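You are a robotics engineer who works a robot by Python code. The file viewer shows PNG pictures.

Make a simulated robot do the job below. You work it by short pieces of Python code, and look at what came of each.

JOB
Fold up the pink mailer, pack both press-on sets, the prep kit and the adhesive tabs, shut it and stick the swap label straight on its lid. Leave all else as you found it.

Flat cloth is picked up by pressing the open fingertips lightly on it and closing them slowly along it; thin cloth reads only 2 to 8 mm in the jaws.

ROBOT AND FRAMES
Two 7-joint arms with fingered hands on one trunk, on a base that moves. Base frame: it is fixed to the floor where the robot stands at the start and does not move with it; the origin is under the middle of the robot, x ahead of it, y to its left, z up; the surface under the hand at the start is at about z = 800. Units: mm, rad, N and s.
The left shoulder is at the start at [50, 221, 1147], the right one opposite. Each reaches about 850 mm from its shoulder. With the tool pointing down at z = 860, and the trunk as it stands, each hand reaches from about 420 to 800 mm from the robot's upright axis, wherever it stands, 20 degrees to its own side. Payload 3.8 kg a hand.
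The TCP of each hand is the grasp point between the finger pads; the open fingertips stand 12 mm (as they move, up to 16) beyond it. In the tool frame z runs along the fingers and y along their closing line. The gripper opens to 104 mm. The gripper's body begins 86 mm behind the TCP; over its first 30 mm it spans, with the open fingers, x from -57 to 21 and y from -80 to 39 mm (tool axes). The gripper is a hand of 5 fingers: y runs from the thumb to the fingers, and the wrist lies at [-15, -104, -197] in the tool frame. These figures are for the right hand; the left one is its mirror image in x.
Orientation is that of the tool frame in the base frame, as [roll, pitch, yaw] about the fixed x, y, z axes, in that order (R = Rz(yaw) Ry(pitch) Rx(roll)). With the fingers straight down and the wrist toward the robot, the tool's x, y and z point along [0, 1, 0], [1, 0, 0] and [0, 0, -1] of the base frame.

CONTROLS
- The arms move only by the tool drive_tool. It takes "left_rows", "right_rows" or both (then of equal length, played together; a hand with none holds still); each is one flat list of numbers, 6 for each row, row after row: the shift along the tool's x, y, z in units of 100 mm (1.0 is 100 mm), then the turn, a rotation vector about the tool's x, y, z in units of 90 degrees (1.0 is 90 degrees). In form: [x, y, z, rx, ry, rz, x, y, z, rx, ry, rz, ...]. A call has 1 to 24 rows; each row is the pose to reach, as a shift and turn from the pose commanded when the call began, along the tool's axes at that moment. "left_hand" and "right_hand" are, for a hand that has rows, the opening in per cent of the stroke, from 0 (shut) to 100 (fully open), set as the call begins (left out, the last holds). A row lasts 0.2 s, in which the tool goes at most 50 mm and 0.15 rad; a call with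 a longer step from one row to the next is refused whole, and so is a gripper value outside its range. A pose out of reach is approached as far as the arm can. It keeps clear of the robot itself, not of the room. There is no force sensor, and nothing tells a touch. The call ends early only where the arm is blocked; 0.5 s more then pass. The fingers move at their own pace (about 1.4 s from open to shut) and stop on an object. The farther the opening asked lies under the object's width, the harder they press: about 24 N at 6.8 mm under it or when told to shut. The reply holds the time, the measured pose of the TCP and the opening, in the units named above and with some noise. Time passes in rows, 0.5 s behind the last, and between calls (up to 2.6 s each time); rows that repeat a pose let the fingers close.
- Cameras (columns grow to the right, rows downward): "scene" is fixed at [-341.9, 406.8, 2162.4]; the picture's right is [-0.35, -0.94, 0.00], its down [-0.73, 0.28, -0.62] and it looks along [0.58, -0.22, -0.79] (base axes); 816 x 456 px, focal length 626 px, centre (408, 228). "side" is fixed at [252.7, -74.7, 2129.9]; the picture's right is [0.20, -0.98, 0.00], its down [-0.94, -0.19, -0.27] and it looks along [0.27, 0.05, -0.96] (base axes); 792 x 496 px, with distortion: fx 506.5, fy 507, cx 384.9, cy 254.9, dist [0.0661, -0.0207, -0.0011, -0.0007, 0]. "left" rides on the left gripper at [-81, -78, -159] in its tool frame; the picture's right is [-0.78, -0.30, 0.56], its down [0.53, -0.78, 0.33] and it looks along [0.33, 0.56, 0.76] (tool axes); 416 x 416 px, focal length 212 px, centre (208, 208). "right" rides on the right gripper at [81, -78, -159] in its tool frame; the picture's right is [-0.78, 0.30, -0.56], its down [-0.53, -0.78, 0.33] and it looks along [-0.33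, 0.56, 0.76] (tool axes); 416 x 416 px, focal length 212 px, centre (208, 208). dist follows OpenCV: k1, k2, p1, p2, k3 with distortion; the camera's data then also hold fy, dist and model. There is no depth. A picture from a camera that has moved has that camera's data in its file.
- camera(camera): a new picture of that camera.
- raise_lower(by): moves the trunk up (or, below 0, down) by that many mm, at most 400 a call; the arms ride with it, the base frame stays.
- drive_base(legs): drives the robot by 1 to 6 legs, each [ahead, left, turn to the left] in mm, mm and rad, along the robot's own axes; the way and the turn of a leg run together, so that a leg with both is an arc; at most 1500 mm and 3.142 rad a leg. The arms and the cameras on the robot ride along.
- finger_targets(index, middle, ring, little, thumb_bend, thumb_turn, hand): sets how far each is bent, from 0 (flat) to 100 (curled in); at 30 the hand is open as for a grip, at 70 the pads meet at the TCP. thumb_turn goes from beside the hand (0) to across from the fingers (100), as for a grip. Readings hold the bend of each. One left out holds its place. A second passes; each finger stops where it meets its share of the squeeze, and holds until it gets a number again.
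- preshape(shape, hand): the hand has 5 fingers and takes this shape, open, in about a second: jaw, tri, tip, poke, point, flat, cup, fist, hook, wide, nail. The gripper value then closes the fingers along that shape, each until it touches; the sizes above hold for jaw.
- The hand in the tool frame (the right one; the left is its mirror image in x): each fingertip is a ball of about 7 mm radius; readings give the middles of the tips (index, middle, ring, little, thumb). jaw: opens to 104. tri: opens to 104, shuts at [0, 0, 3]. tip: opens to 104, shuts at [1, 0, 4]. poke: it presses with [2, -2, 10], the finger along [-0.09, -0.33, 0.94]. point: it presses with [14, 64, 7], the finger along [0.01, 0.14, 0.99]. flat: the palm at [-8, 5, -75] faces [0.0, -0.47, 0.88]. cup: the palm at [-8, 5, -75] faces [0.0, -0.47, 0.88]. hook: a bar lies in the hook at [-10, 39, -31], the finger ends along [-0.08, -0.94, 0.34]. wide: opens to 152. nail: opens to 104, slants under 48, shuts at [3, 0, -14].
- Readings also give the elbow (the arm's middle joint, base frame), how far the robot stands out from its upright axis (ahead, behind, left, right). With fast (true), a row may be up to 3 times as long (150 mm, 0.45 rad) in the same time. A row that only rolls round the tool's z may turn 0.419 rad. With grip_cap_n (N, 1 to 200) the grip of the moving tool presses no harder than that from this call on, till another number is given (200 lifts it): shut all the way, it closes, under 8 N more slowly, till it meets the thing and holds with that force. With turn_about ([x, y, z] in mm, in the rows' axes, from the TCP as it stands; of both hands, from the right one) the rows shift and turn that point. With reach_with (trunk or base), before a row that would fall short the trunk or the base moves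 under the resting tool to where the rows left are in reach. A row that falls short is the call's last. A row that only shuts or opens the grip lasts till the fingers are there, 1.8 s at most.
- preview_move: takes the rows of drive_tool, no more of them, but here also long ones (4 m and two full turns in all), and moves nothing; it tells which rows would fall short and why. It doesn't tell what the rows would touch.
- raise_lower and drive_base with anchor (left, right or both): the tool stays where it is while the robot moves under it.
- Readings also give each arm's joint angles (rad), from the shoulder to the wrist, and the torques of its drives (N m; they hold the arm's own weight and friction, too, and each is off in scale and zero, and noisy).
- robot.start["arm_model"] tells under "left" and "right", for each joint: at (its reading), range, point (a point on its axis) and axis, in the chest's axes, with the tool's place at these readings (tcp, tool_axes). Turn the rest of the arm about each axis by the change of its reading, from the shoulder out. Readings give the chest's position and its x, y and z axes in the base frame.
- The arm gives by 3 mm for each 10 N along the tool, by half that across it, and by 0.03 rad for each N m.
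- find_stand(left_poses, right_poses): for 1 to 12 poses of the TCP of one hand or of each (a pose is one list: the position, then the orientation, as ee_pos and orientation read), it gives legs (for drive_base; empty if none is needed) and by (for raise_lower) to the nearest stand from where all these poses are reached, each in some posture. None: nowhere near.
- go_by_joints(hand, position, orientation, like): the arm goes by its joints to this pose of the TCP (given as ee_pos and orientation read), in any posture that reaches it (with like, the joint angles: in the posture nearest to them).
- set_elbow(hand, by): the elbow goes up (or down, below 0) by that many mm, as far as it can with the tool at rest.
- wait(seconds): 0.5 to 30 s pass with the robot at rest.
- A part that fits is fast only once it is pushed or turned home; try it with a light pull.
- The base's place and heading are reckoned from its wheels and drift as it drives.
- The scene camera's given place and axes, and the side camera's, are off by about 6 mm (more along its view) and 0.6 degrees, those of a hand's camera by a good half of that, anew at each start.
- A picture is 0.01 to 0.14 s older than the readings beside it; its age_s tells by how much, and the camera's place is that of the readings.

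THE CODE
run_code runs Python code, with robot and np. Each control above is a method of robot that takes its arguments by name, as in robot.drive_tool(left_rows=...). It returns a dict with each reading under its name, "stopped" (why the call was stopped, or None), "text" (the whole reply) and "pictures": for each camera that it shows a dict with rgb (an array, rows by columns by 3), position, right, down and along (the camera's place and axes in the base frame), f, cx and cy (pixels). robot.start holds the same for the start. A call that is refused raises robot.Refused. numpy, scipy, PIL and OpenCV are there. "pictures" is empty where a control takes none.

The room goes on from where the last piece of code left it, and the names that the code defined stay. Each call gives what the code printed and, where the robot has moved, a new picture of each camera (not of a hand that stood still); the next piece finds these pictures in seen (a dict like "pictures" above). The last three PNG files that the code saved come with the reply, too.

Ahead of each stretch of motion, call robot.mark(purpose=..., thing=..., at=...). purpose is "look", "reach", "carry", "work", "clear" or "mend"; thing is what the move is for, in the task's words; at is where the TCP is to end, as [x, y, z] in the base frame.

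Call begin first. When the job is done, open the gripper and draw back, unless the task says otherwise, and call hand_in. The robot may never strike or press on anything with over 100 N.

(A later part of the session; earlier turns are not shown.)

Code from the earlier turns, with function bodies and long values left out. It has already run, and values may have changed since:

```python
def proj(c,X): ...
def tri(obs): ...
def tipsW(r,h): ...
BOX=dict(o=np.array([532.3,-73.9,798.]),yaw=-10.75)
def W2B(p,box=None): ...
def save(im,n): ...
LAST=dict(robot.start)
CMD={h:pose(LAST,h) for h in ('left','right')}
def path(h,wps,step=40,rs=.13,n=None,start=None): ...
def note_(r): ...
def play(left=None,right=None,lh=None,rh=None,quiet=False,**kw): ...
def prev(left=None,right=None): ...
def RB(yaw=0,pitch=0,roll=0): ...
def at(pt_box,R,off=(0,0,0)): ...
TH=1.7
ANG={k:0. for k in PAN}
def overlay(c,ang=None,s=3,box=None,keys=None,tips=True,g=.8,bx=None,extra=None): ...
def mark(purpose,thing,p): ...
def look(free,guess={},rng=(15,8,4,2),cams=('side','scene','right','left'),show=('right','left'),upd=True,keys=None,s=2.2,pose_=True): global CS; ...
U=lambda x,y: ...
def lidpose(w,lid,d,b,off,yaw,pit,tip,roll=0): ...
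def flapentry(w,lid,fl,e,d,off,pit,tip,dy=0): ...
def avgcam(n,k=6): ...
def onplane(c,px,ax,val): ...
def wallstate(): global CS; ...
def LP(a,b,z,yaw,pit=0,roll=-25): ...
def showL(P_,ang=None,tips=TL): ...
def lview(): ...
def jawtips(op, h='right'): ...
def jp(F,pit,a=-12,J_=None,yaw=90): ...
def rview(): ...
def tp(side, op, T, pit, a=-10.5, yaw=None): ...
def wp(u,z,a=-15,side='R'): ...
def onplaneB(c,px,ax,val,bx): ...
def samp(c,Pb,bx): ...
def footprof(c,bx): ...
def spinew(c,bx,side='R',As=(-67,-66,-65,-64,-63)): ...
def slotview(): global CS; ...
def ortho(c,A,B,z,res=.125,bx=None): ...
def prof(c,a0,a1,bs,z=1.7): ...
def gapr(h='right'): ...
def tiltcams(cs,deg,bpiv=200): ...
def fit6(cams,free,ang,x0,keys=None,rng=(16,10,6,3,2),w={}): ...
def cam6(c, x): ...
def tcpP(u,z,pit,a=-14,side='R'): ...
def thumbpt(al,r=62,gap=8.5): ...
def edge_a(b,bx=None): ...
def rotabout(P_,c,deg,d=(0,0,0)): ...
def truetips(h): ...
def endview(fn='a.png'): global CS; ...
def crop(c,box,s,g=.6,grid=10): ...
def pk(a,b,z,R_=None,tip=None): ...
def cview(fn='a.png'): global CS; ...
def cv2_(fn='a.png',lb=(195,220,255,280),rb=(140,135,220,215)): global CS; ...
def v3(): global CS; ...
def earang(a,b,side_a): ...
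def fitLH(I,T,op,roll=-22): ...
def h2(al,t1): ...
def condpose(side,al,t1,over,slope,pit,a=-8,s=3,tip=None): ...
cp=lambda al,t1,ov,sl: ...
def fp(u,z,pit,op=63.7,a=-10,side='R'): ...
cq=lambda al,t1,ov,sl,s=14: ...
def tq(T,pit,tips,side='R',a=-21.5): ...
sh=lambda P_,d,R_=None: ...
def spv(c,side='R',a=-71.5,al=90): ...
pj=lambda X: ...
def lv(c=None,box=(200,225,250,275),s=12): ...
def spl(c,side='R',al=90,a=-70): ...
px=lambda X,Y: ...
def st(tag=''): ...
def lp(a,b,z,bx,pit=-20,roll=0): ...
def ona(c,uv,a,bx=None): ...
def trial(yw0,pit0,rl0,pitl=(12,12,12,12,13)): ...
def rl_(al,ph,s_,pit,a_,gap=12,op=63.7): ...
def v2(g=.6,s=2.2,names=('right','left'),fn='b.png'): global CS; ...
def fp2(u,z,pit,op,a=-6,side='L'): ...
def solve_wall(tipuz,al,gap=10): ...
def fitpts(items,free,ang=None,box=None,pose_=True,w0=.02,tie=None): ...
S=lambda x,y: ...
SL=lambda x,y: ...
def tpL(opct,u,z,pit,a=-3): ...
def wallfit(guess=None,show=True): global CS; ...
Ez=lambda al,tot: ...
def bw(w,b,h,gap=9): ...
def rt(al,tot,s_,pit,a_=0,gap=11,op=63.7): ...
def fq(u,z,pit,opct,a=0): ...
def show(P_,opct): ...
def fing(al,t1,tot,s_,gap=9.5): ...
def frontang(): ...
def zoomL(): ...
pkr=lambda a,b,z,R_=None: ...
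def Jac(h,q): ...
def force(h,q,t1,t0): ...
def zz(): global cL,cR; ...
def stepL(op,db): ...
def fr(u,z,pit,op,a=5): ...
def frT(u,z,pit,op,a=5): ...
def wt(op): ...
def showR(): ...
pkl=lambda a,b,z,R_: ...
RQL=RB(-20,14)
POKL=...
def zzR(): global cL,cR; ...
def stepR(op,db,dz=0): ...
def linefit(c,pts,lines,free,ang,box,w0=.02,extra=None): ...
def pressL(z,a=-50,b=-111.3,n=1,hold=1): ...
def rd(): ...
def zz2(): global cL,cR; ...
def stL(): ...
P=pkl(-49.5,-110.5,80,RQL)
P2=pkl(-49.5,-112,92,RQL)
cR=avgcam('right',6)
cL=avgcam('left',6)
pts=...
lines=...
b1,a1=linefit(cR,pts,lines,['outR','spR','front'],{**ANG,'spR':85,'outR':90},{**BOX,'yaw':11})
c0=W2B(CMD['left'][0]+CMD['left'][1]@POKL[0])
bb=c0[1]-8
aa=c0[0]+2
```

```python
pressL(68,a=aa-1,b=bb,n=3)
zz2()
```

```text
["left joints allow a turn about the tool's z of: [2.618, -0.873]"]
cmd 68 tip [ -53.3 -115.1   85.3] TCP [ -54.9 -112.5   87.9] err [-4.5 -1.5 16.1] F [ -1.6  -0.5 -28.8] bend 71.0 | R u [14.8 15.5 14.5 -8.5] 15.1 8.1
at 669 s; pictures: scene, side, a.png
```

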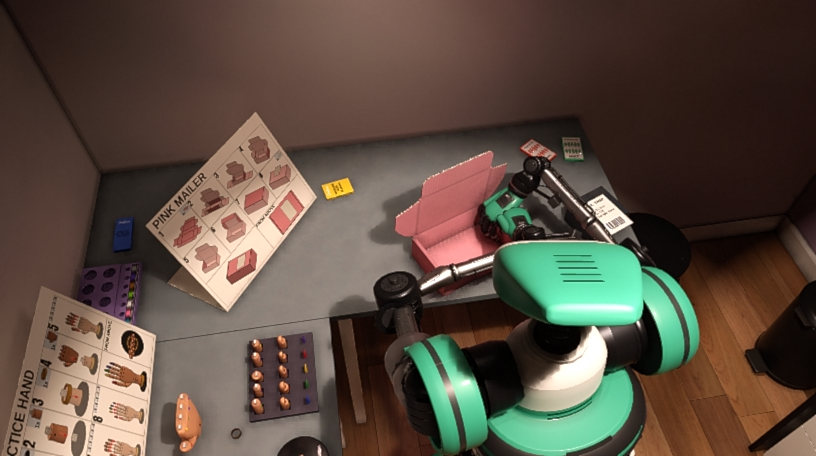

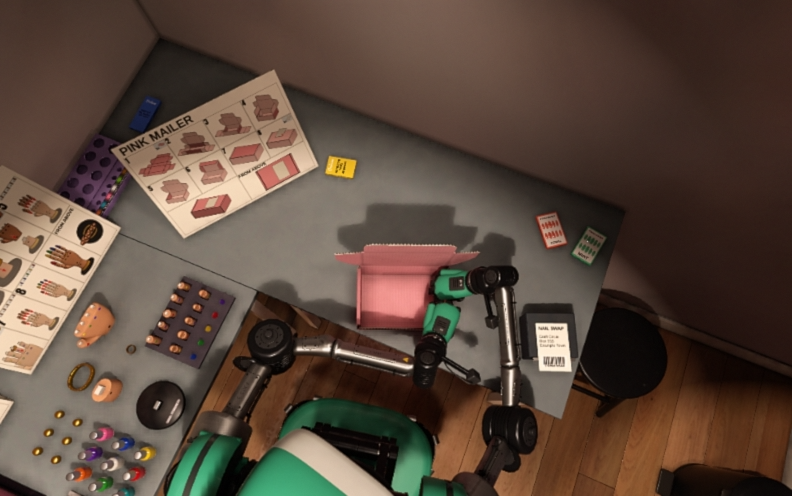

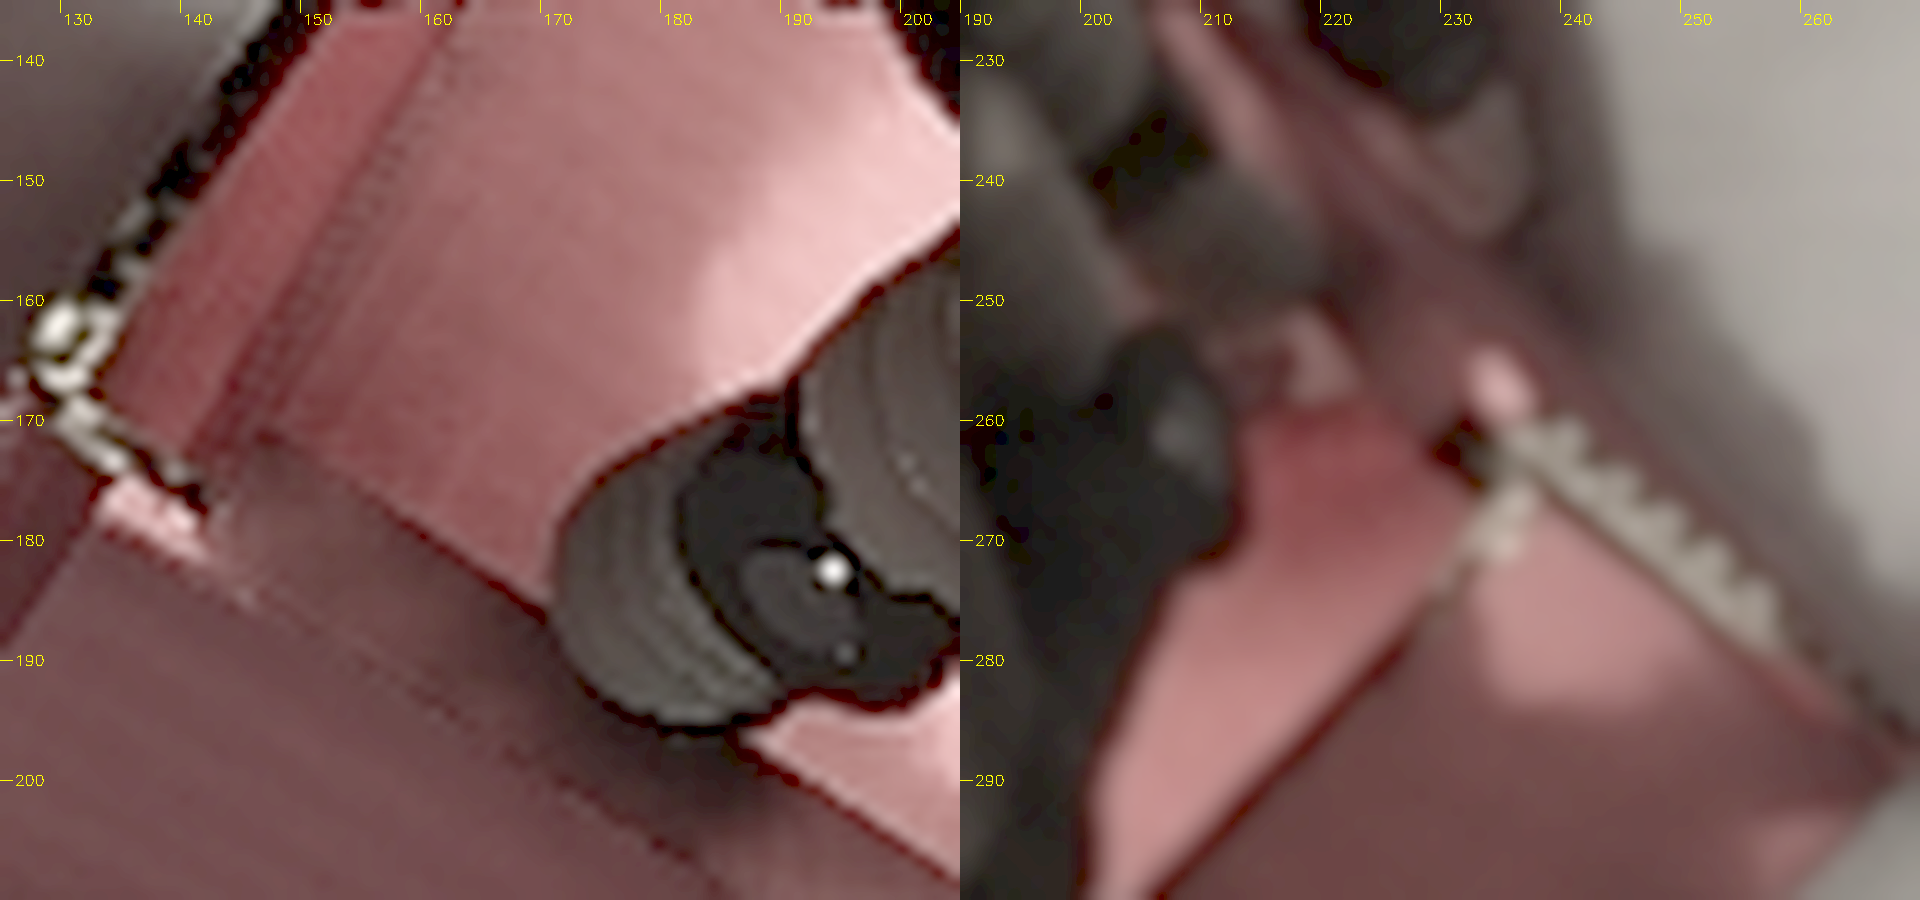

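```python
note_(robot.finger_targets(index=60,middle=60,ring=60,little=60,hand='right')); stL()
P1=pkl(aa-1,bb,80,RQL); P2=pkl(aa-1,bb,88,RQL); P3=pkl(aa-1,bb+1,95,RQL)
play(left=path('left',[(P1[0],P1[1],4),(P2[0],P2[1],2),(P3[0],P3[1],7)]),quiet=True); stL()
cR=avgcam('right',6); cL=avgcam('left',6)
save(crop(cR,(100,120,250,260),10,.5,10),'b.png'); save(crop(cL,(170,190,290,300),12,.5,10),'a.png')
```

```text
tip [ -53.1 -114.2   83.8] TCP [ -53.9 -111.9   87. ] err [-3.5 -1.  15.2] F [ -3.1   0.4 -26.3] | R u [27.2 27.4 27.  -7.7] 15.0 21.0
["left joints allow a turn about the tool's z of: [2.618, -1.047]"]
tip [ -52.  -112.6   94.8] TCP [ -52.1 -110.    98.3] err [-1.8 -0.1 -0.5] F [-0.1  0.3  1. ] | R u [27.1 27.3 26.8 -0.5] 12.9 12.3
at 673 s; pictures: scene, right, left, side, b.png, a.png
```

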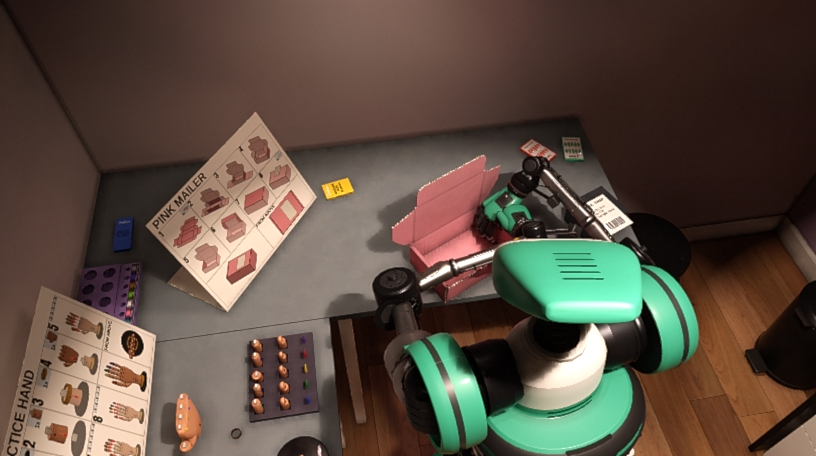

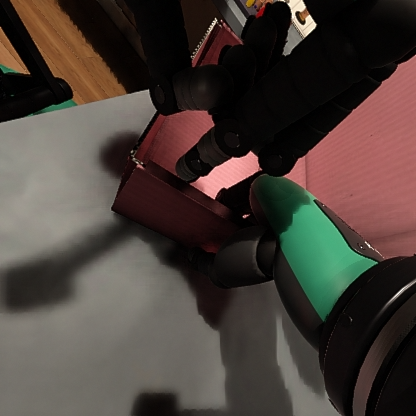

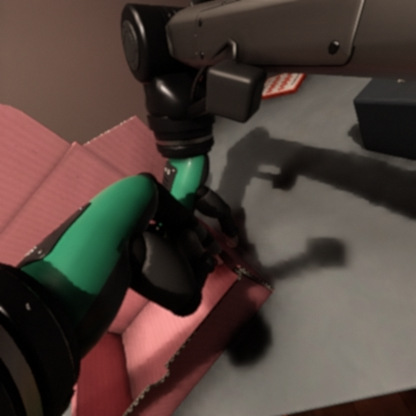

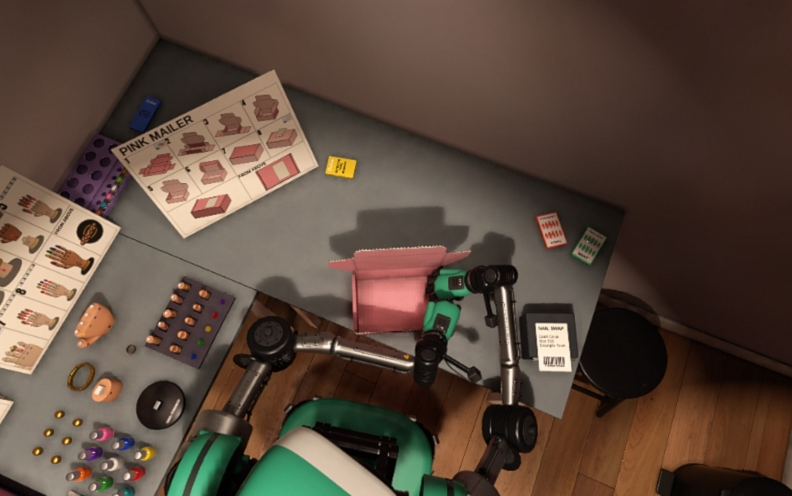

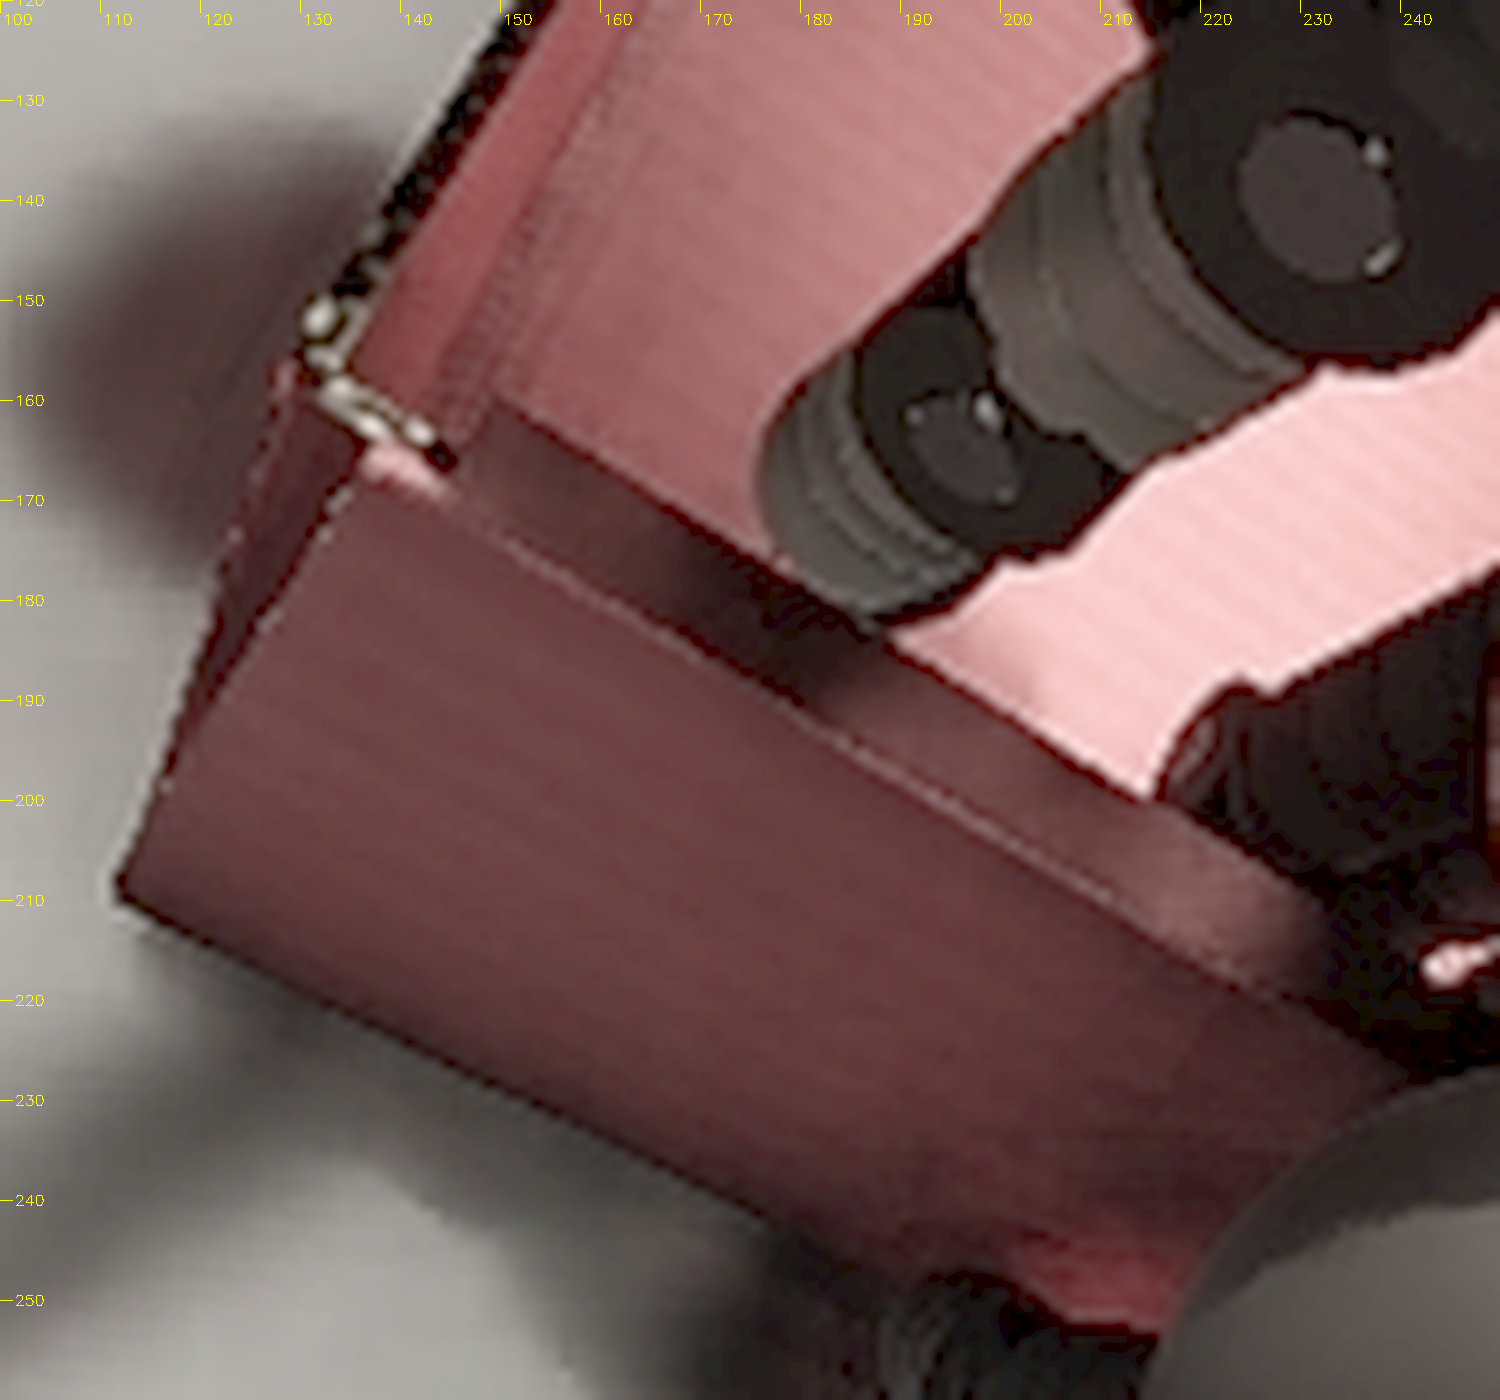

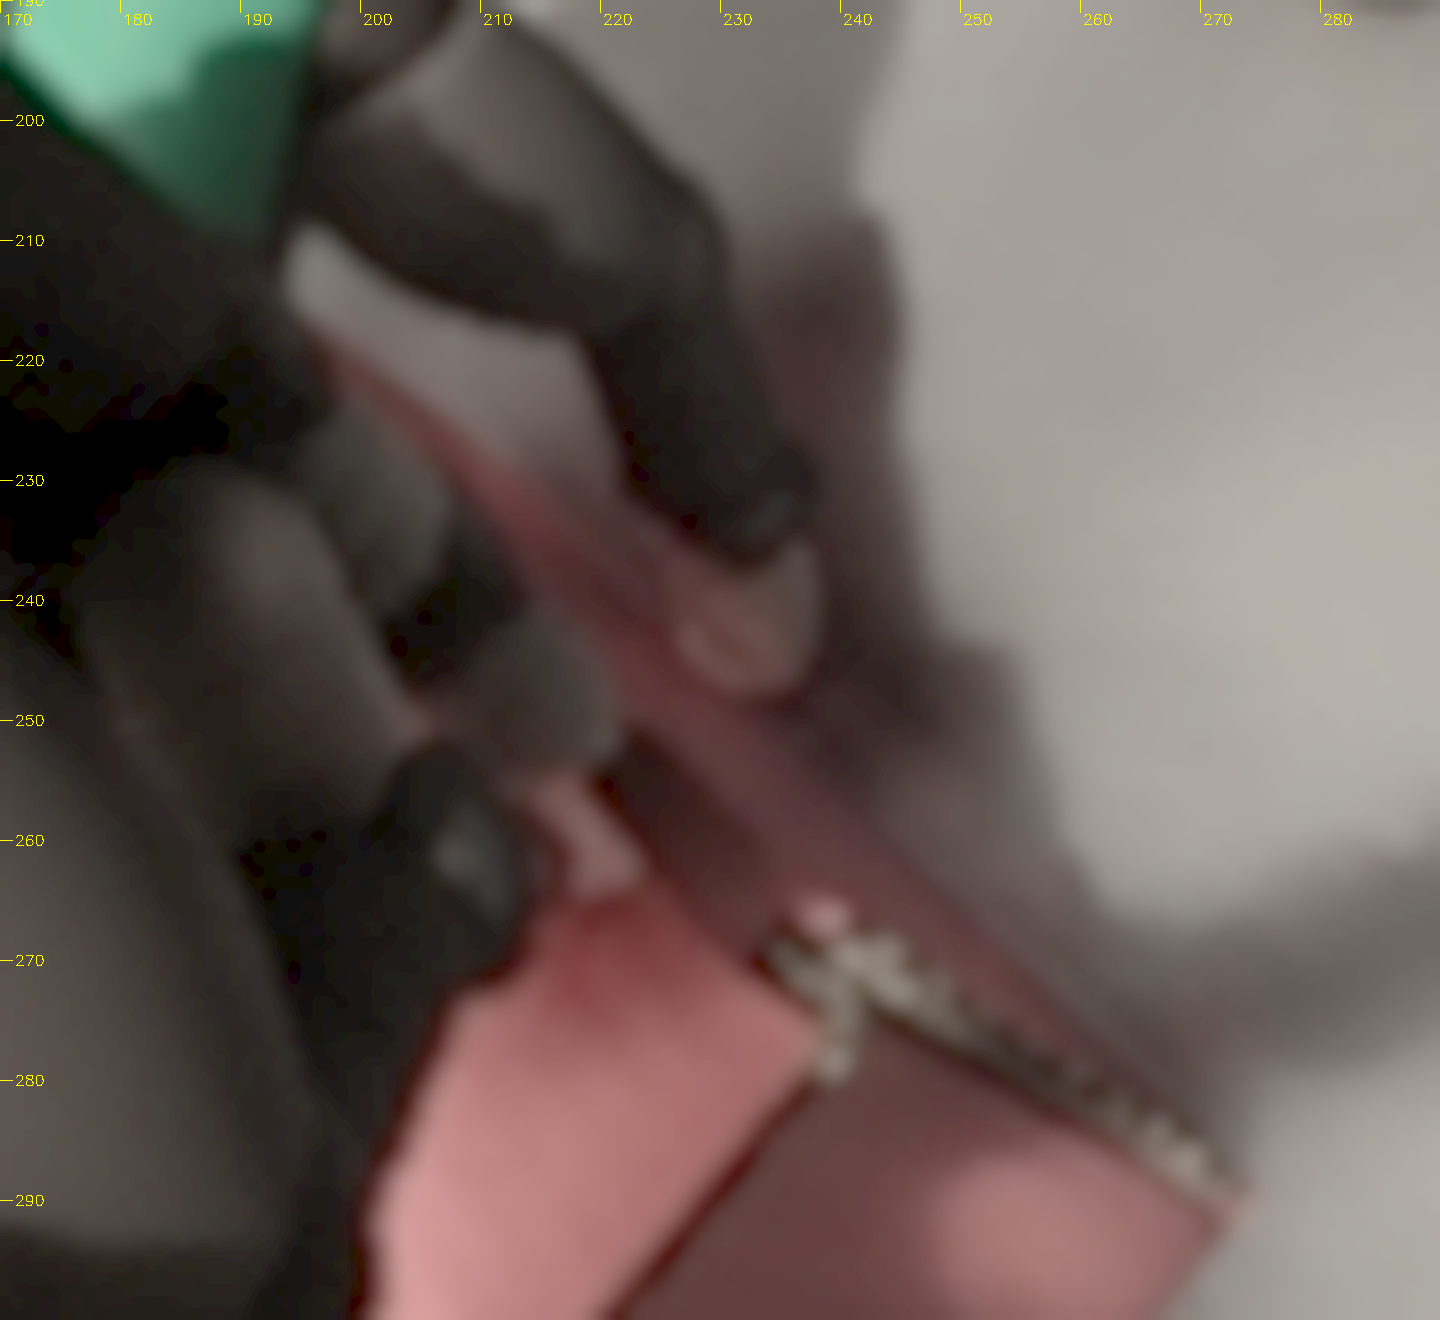

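```python
R1=RB(-45,14)
wps=[pkl(aa-8,bb+8,125,RQL),at((-60,20,150),R1)]
Lp=path('left',wps,step=35)
print(prev(Lp,None)[:400])
mark('clear','pink mailer',wps[-1])
play(left=Lp)
v2(); cL=avgcam('left',6); save(crop(cL,(210,130,370,290),9,.5,10),'a.png')
```

```text
every row is in reach
every row is in reach
left fingertips at the last pose, as now bent (base frame): [[447.0, -59.0, 944.0], [441.0, -41.0, 992.0], [446.0, -25.0, 1000.0], [452.0, -13.0, 1004.0], [434.0, -54.0, 986.0]]
["left joints allow a turn about the tool's z of: [3.84, -1.92]"]
left box [-59.7  22.2 149.8] err(box ax) [ 0.3  2.2 -0.2] rot [ 0.4 -0.1 -0.2] open 0.0 q [ 1.35  0.61 -1.35  2.18  0.61 -1.21  0.99] tq [11.84, 1.24, 5.44, 3.26, -0.67, 0.22, 0.28]
   tips box [[-60.7, 19.9, 146.3], [-63.8, 39.6, 194.7], [-56.7, 54.3, 202.1], [-48.6, 64.5, 207.2], [-73.5, 27.5, 188.8]] bend [71.0, 93.0, 95.0, 96.0, 100.0, 100.0]
at 674 s; pictures: scene, left, side, b.png, a.png
```

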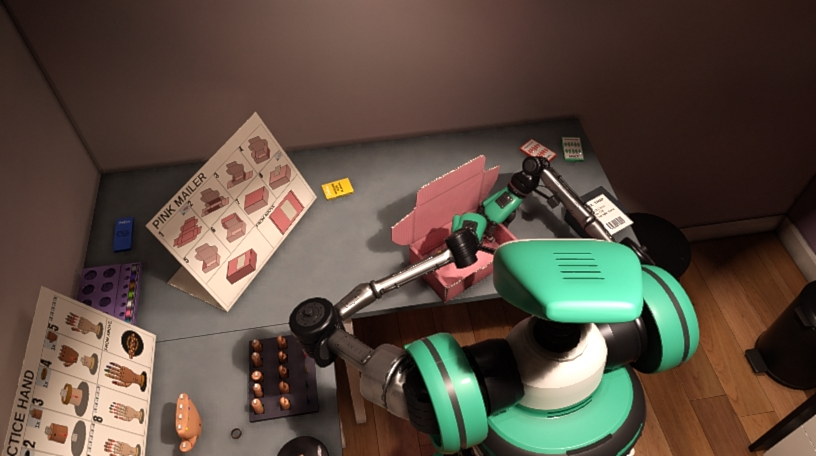

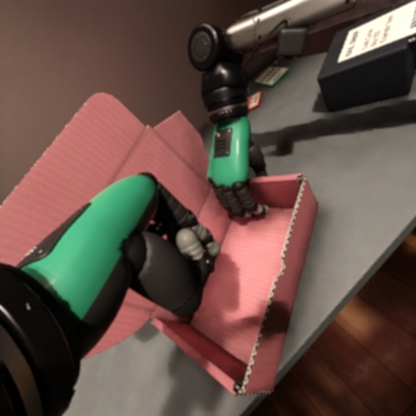

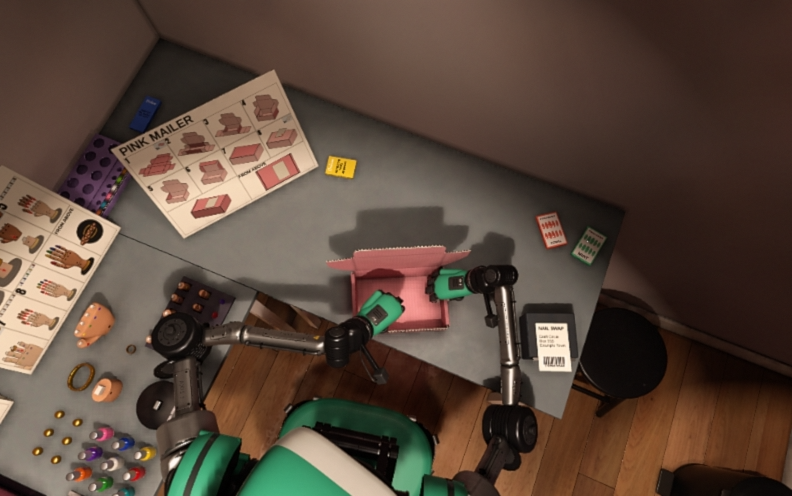

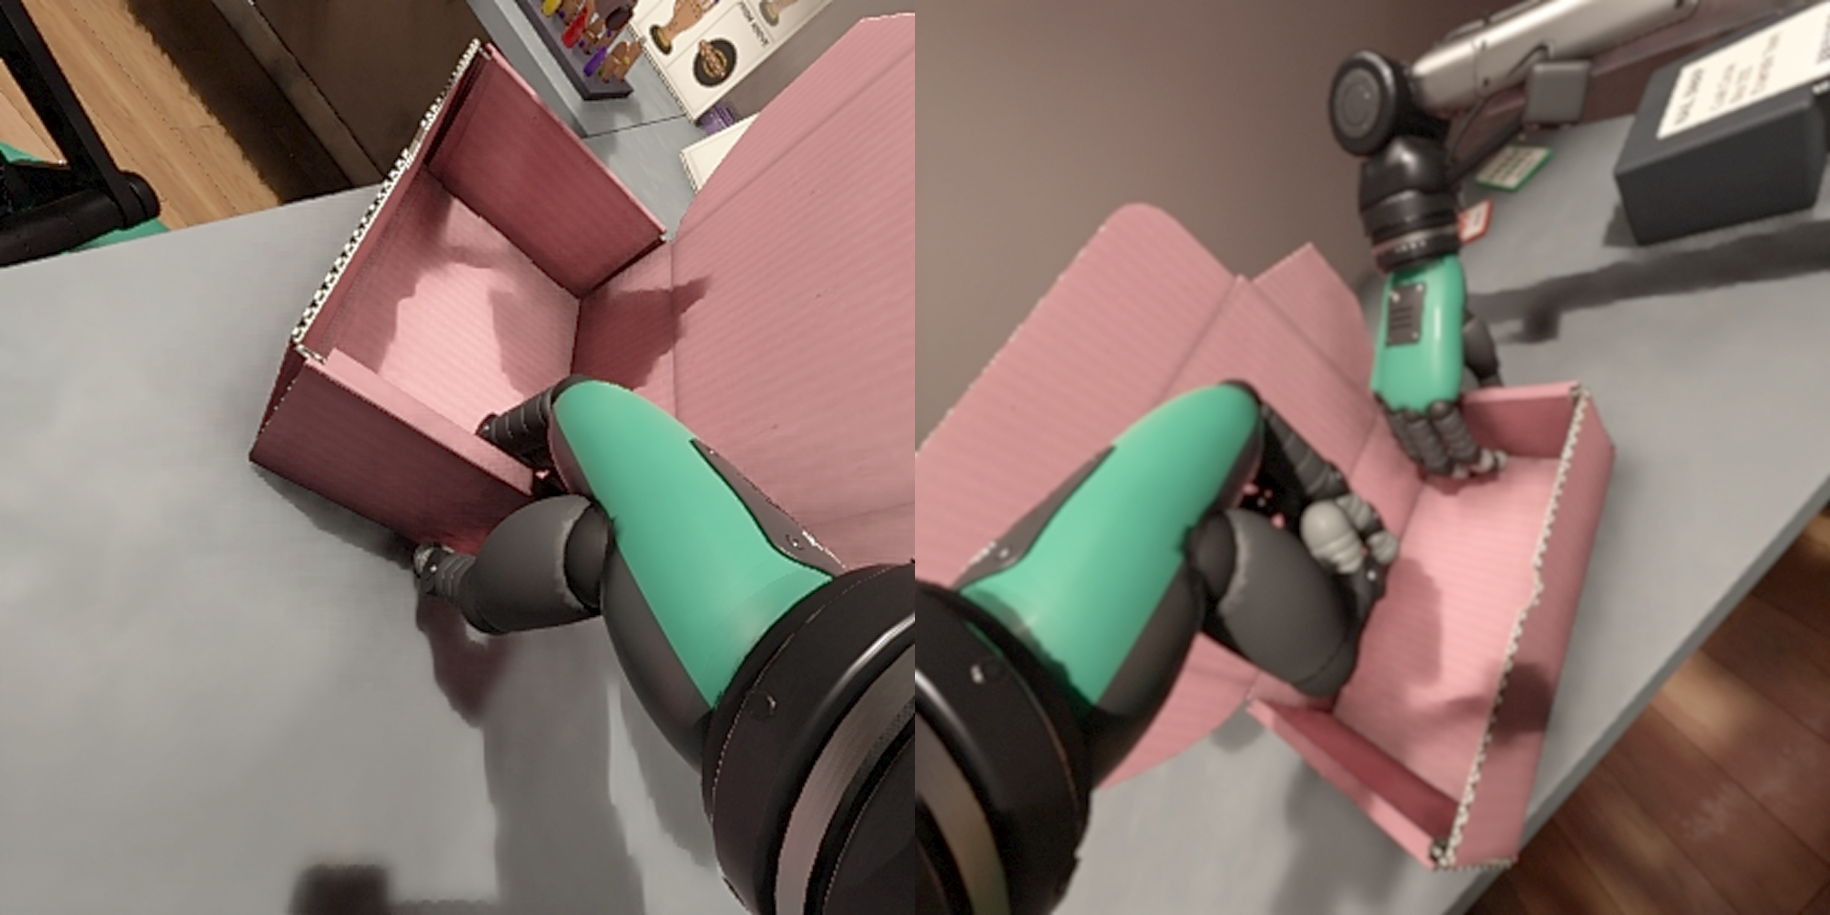

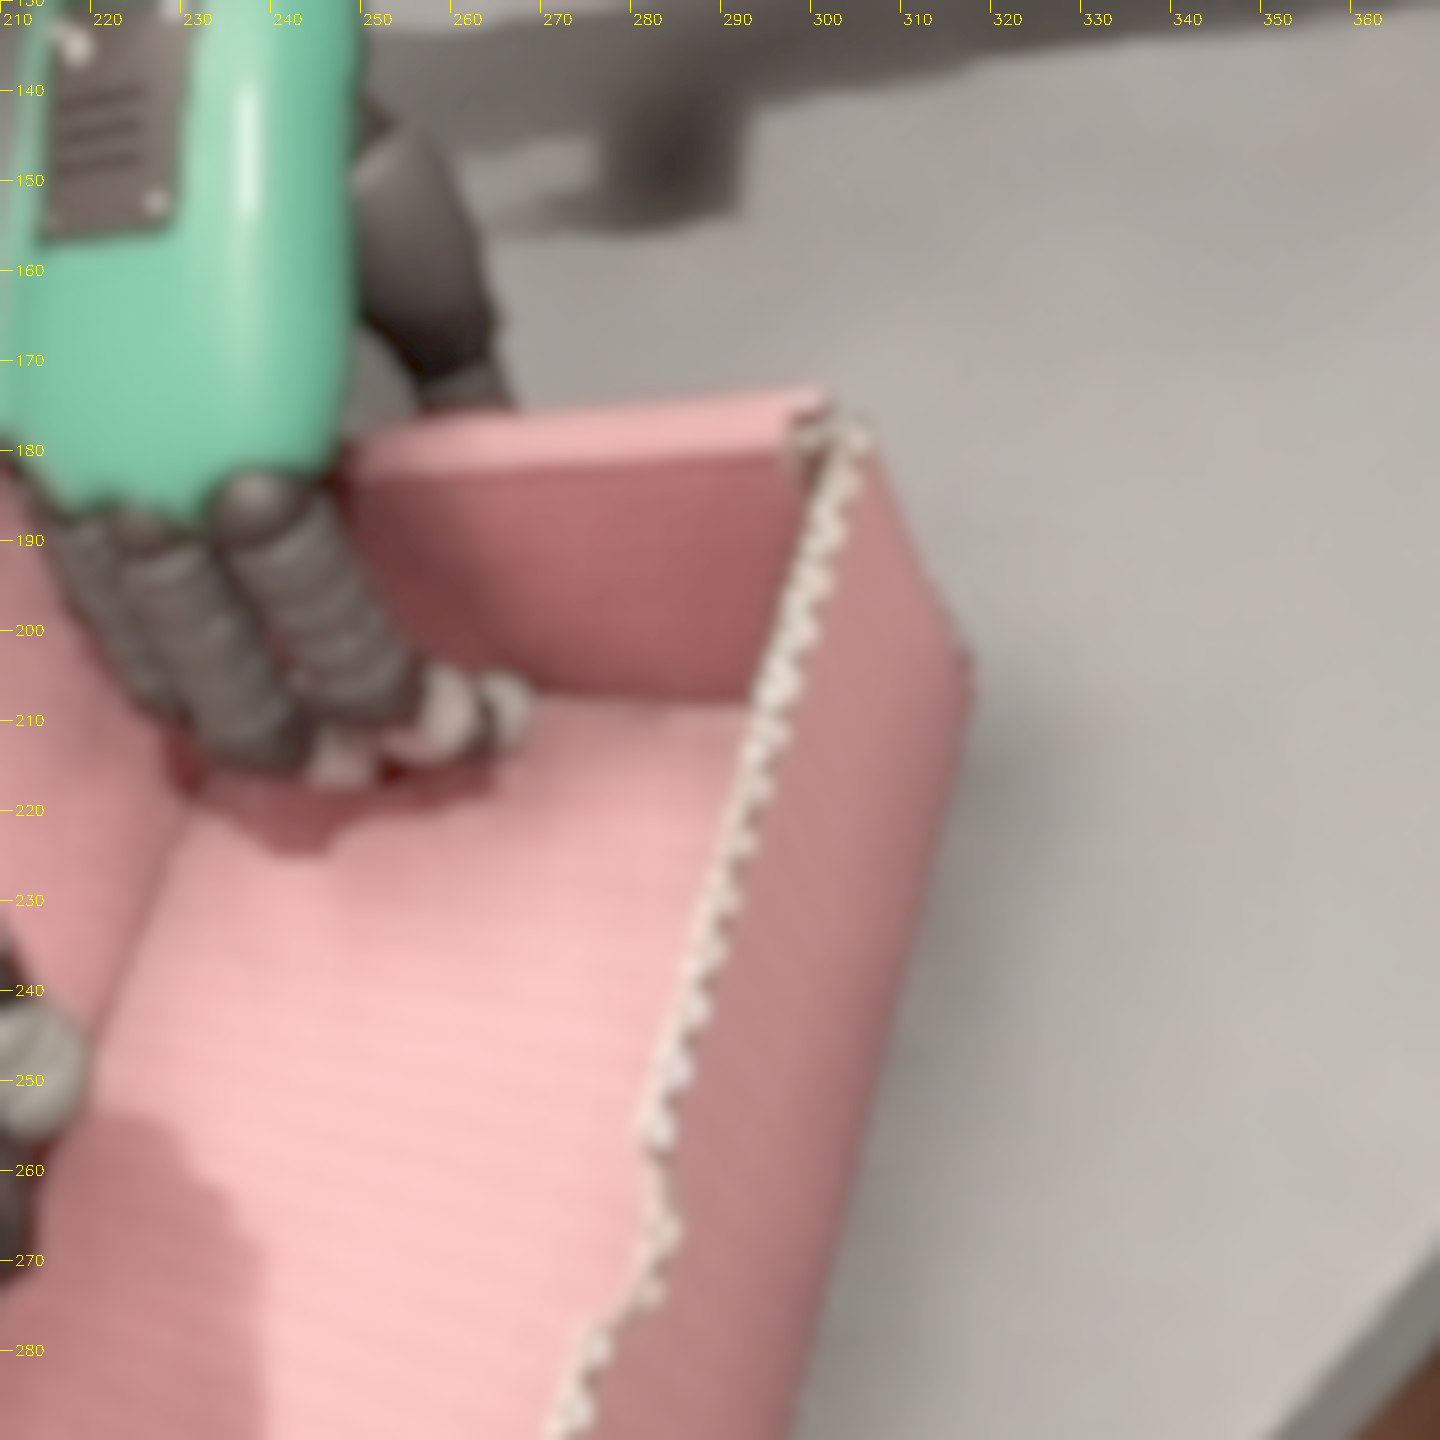

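```python
P=sh(CMD['right'],(0,4,4))
mark('clear','right wall of the pink mailer',P)
play(right=[P,P],rh=28)
nb,na=look(['front','back','lid','flR','flL','tuck'],guess=dict(spR=90,inR=90),rng=(14,8,4,2),upd=False,show=('right','left'))
cL=avgcam('left',6); save(crop(cL,(210,130,370,290),9,.5,10),'b.png')
cR=avgcam('right',6); save(crop(cR,(100,10,310,260),6,.5,10),'c.png')
```

```text
["right joints allow a turn about the tool's z of: [2.269, -1.745]"]
right box [   7.3 -106.5   21.8] err(box ax) [ 1.2 -0.7 -2.2] rot [ 0.2  0.1 -0.1] open 43.1 q [ 0.92  0.49 -0.55  1.23  1.37 -1.66 -1.37] tq [13.59, 3.05, 6.19, 4.95, 0.86, 0.19, -0.08]
   tips box [[1.1, -78.8, 17.6], [18.0, -78.0, 17.3], [34.1, -77.5, 22.0], [49.7, -75.9, 33.7], [7.0, -135.4, 19.0]] bend [54.0, 54.0, 54.0, 54.0, 54.0, 100.0]
fit [506.5 -55.  798. ] 14.25 {'front': np.float64(83.8), 'back': np.float64(88.6), 'lid': np.float64(3.9), 'flR': np.float64(-6.4), 'flL': np.float64(-0.9), 'tuck': np.float64(3.1)} n [157, 159, 62, 97] med 0.31
at 676 s; pictures: scene, right, side, a.png, b.png, c.png
```

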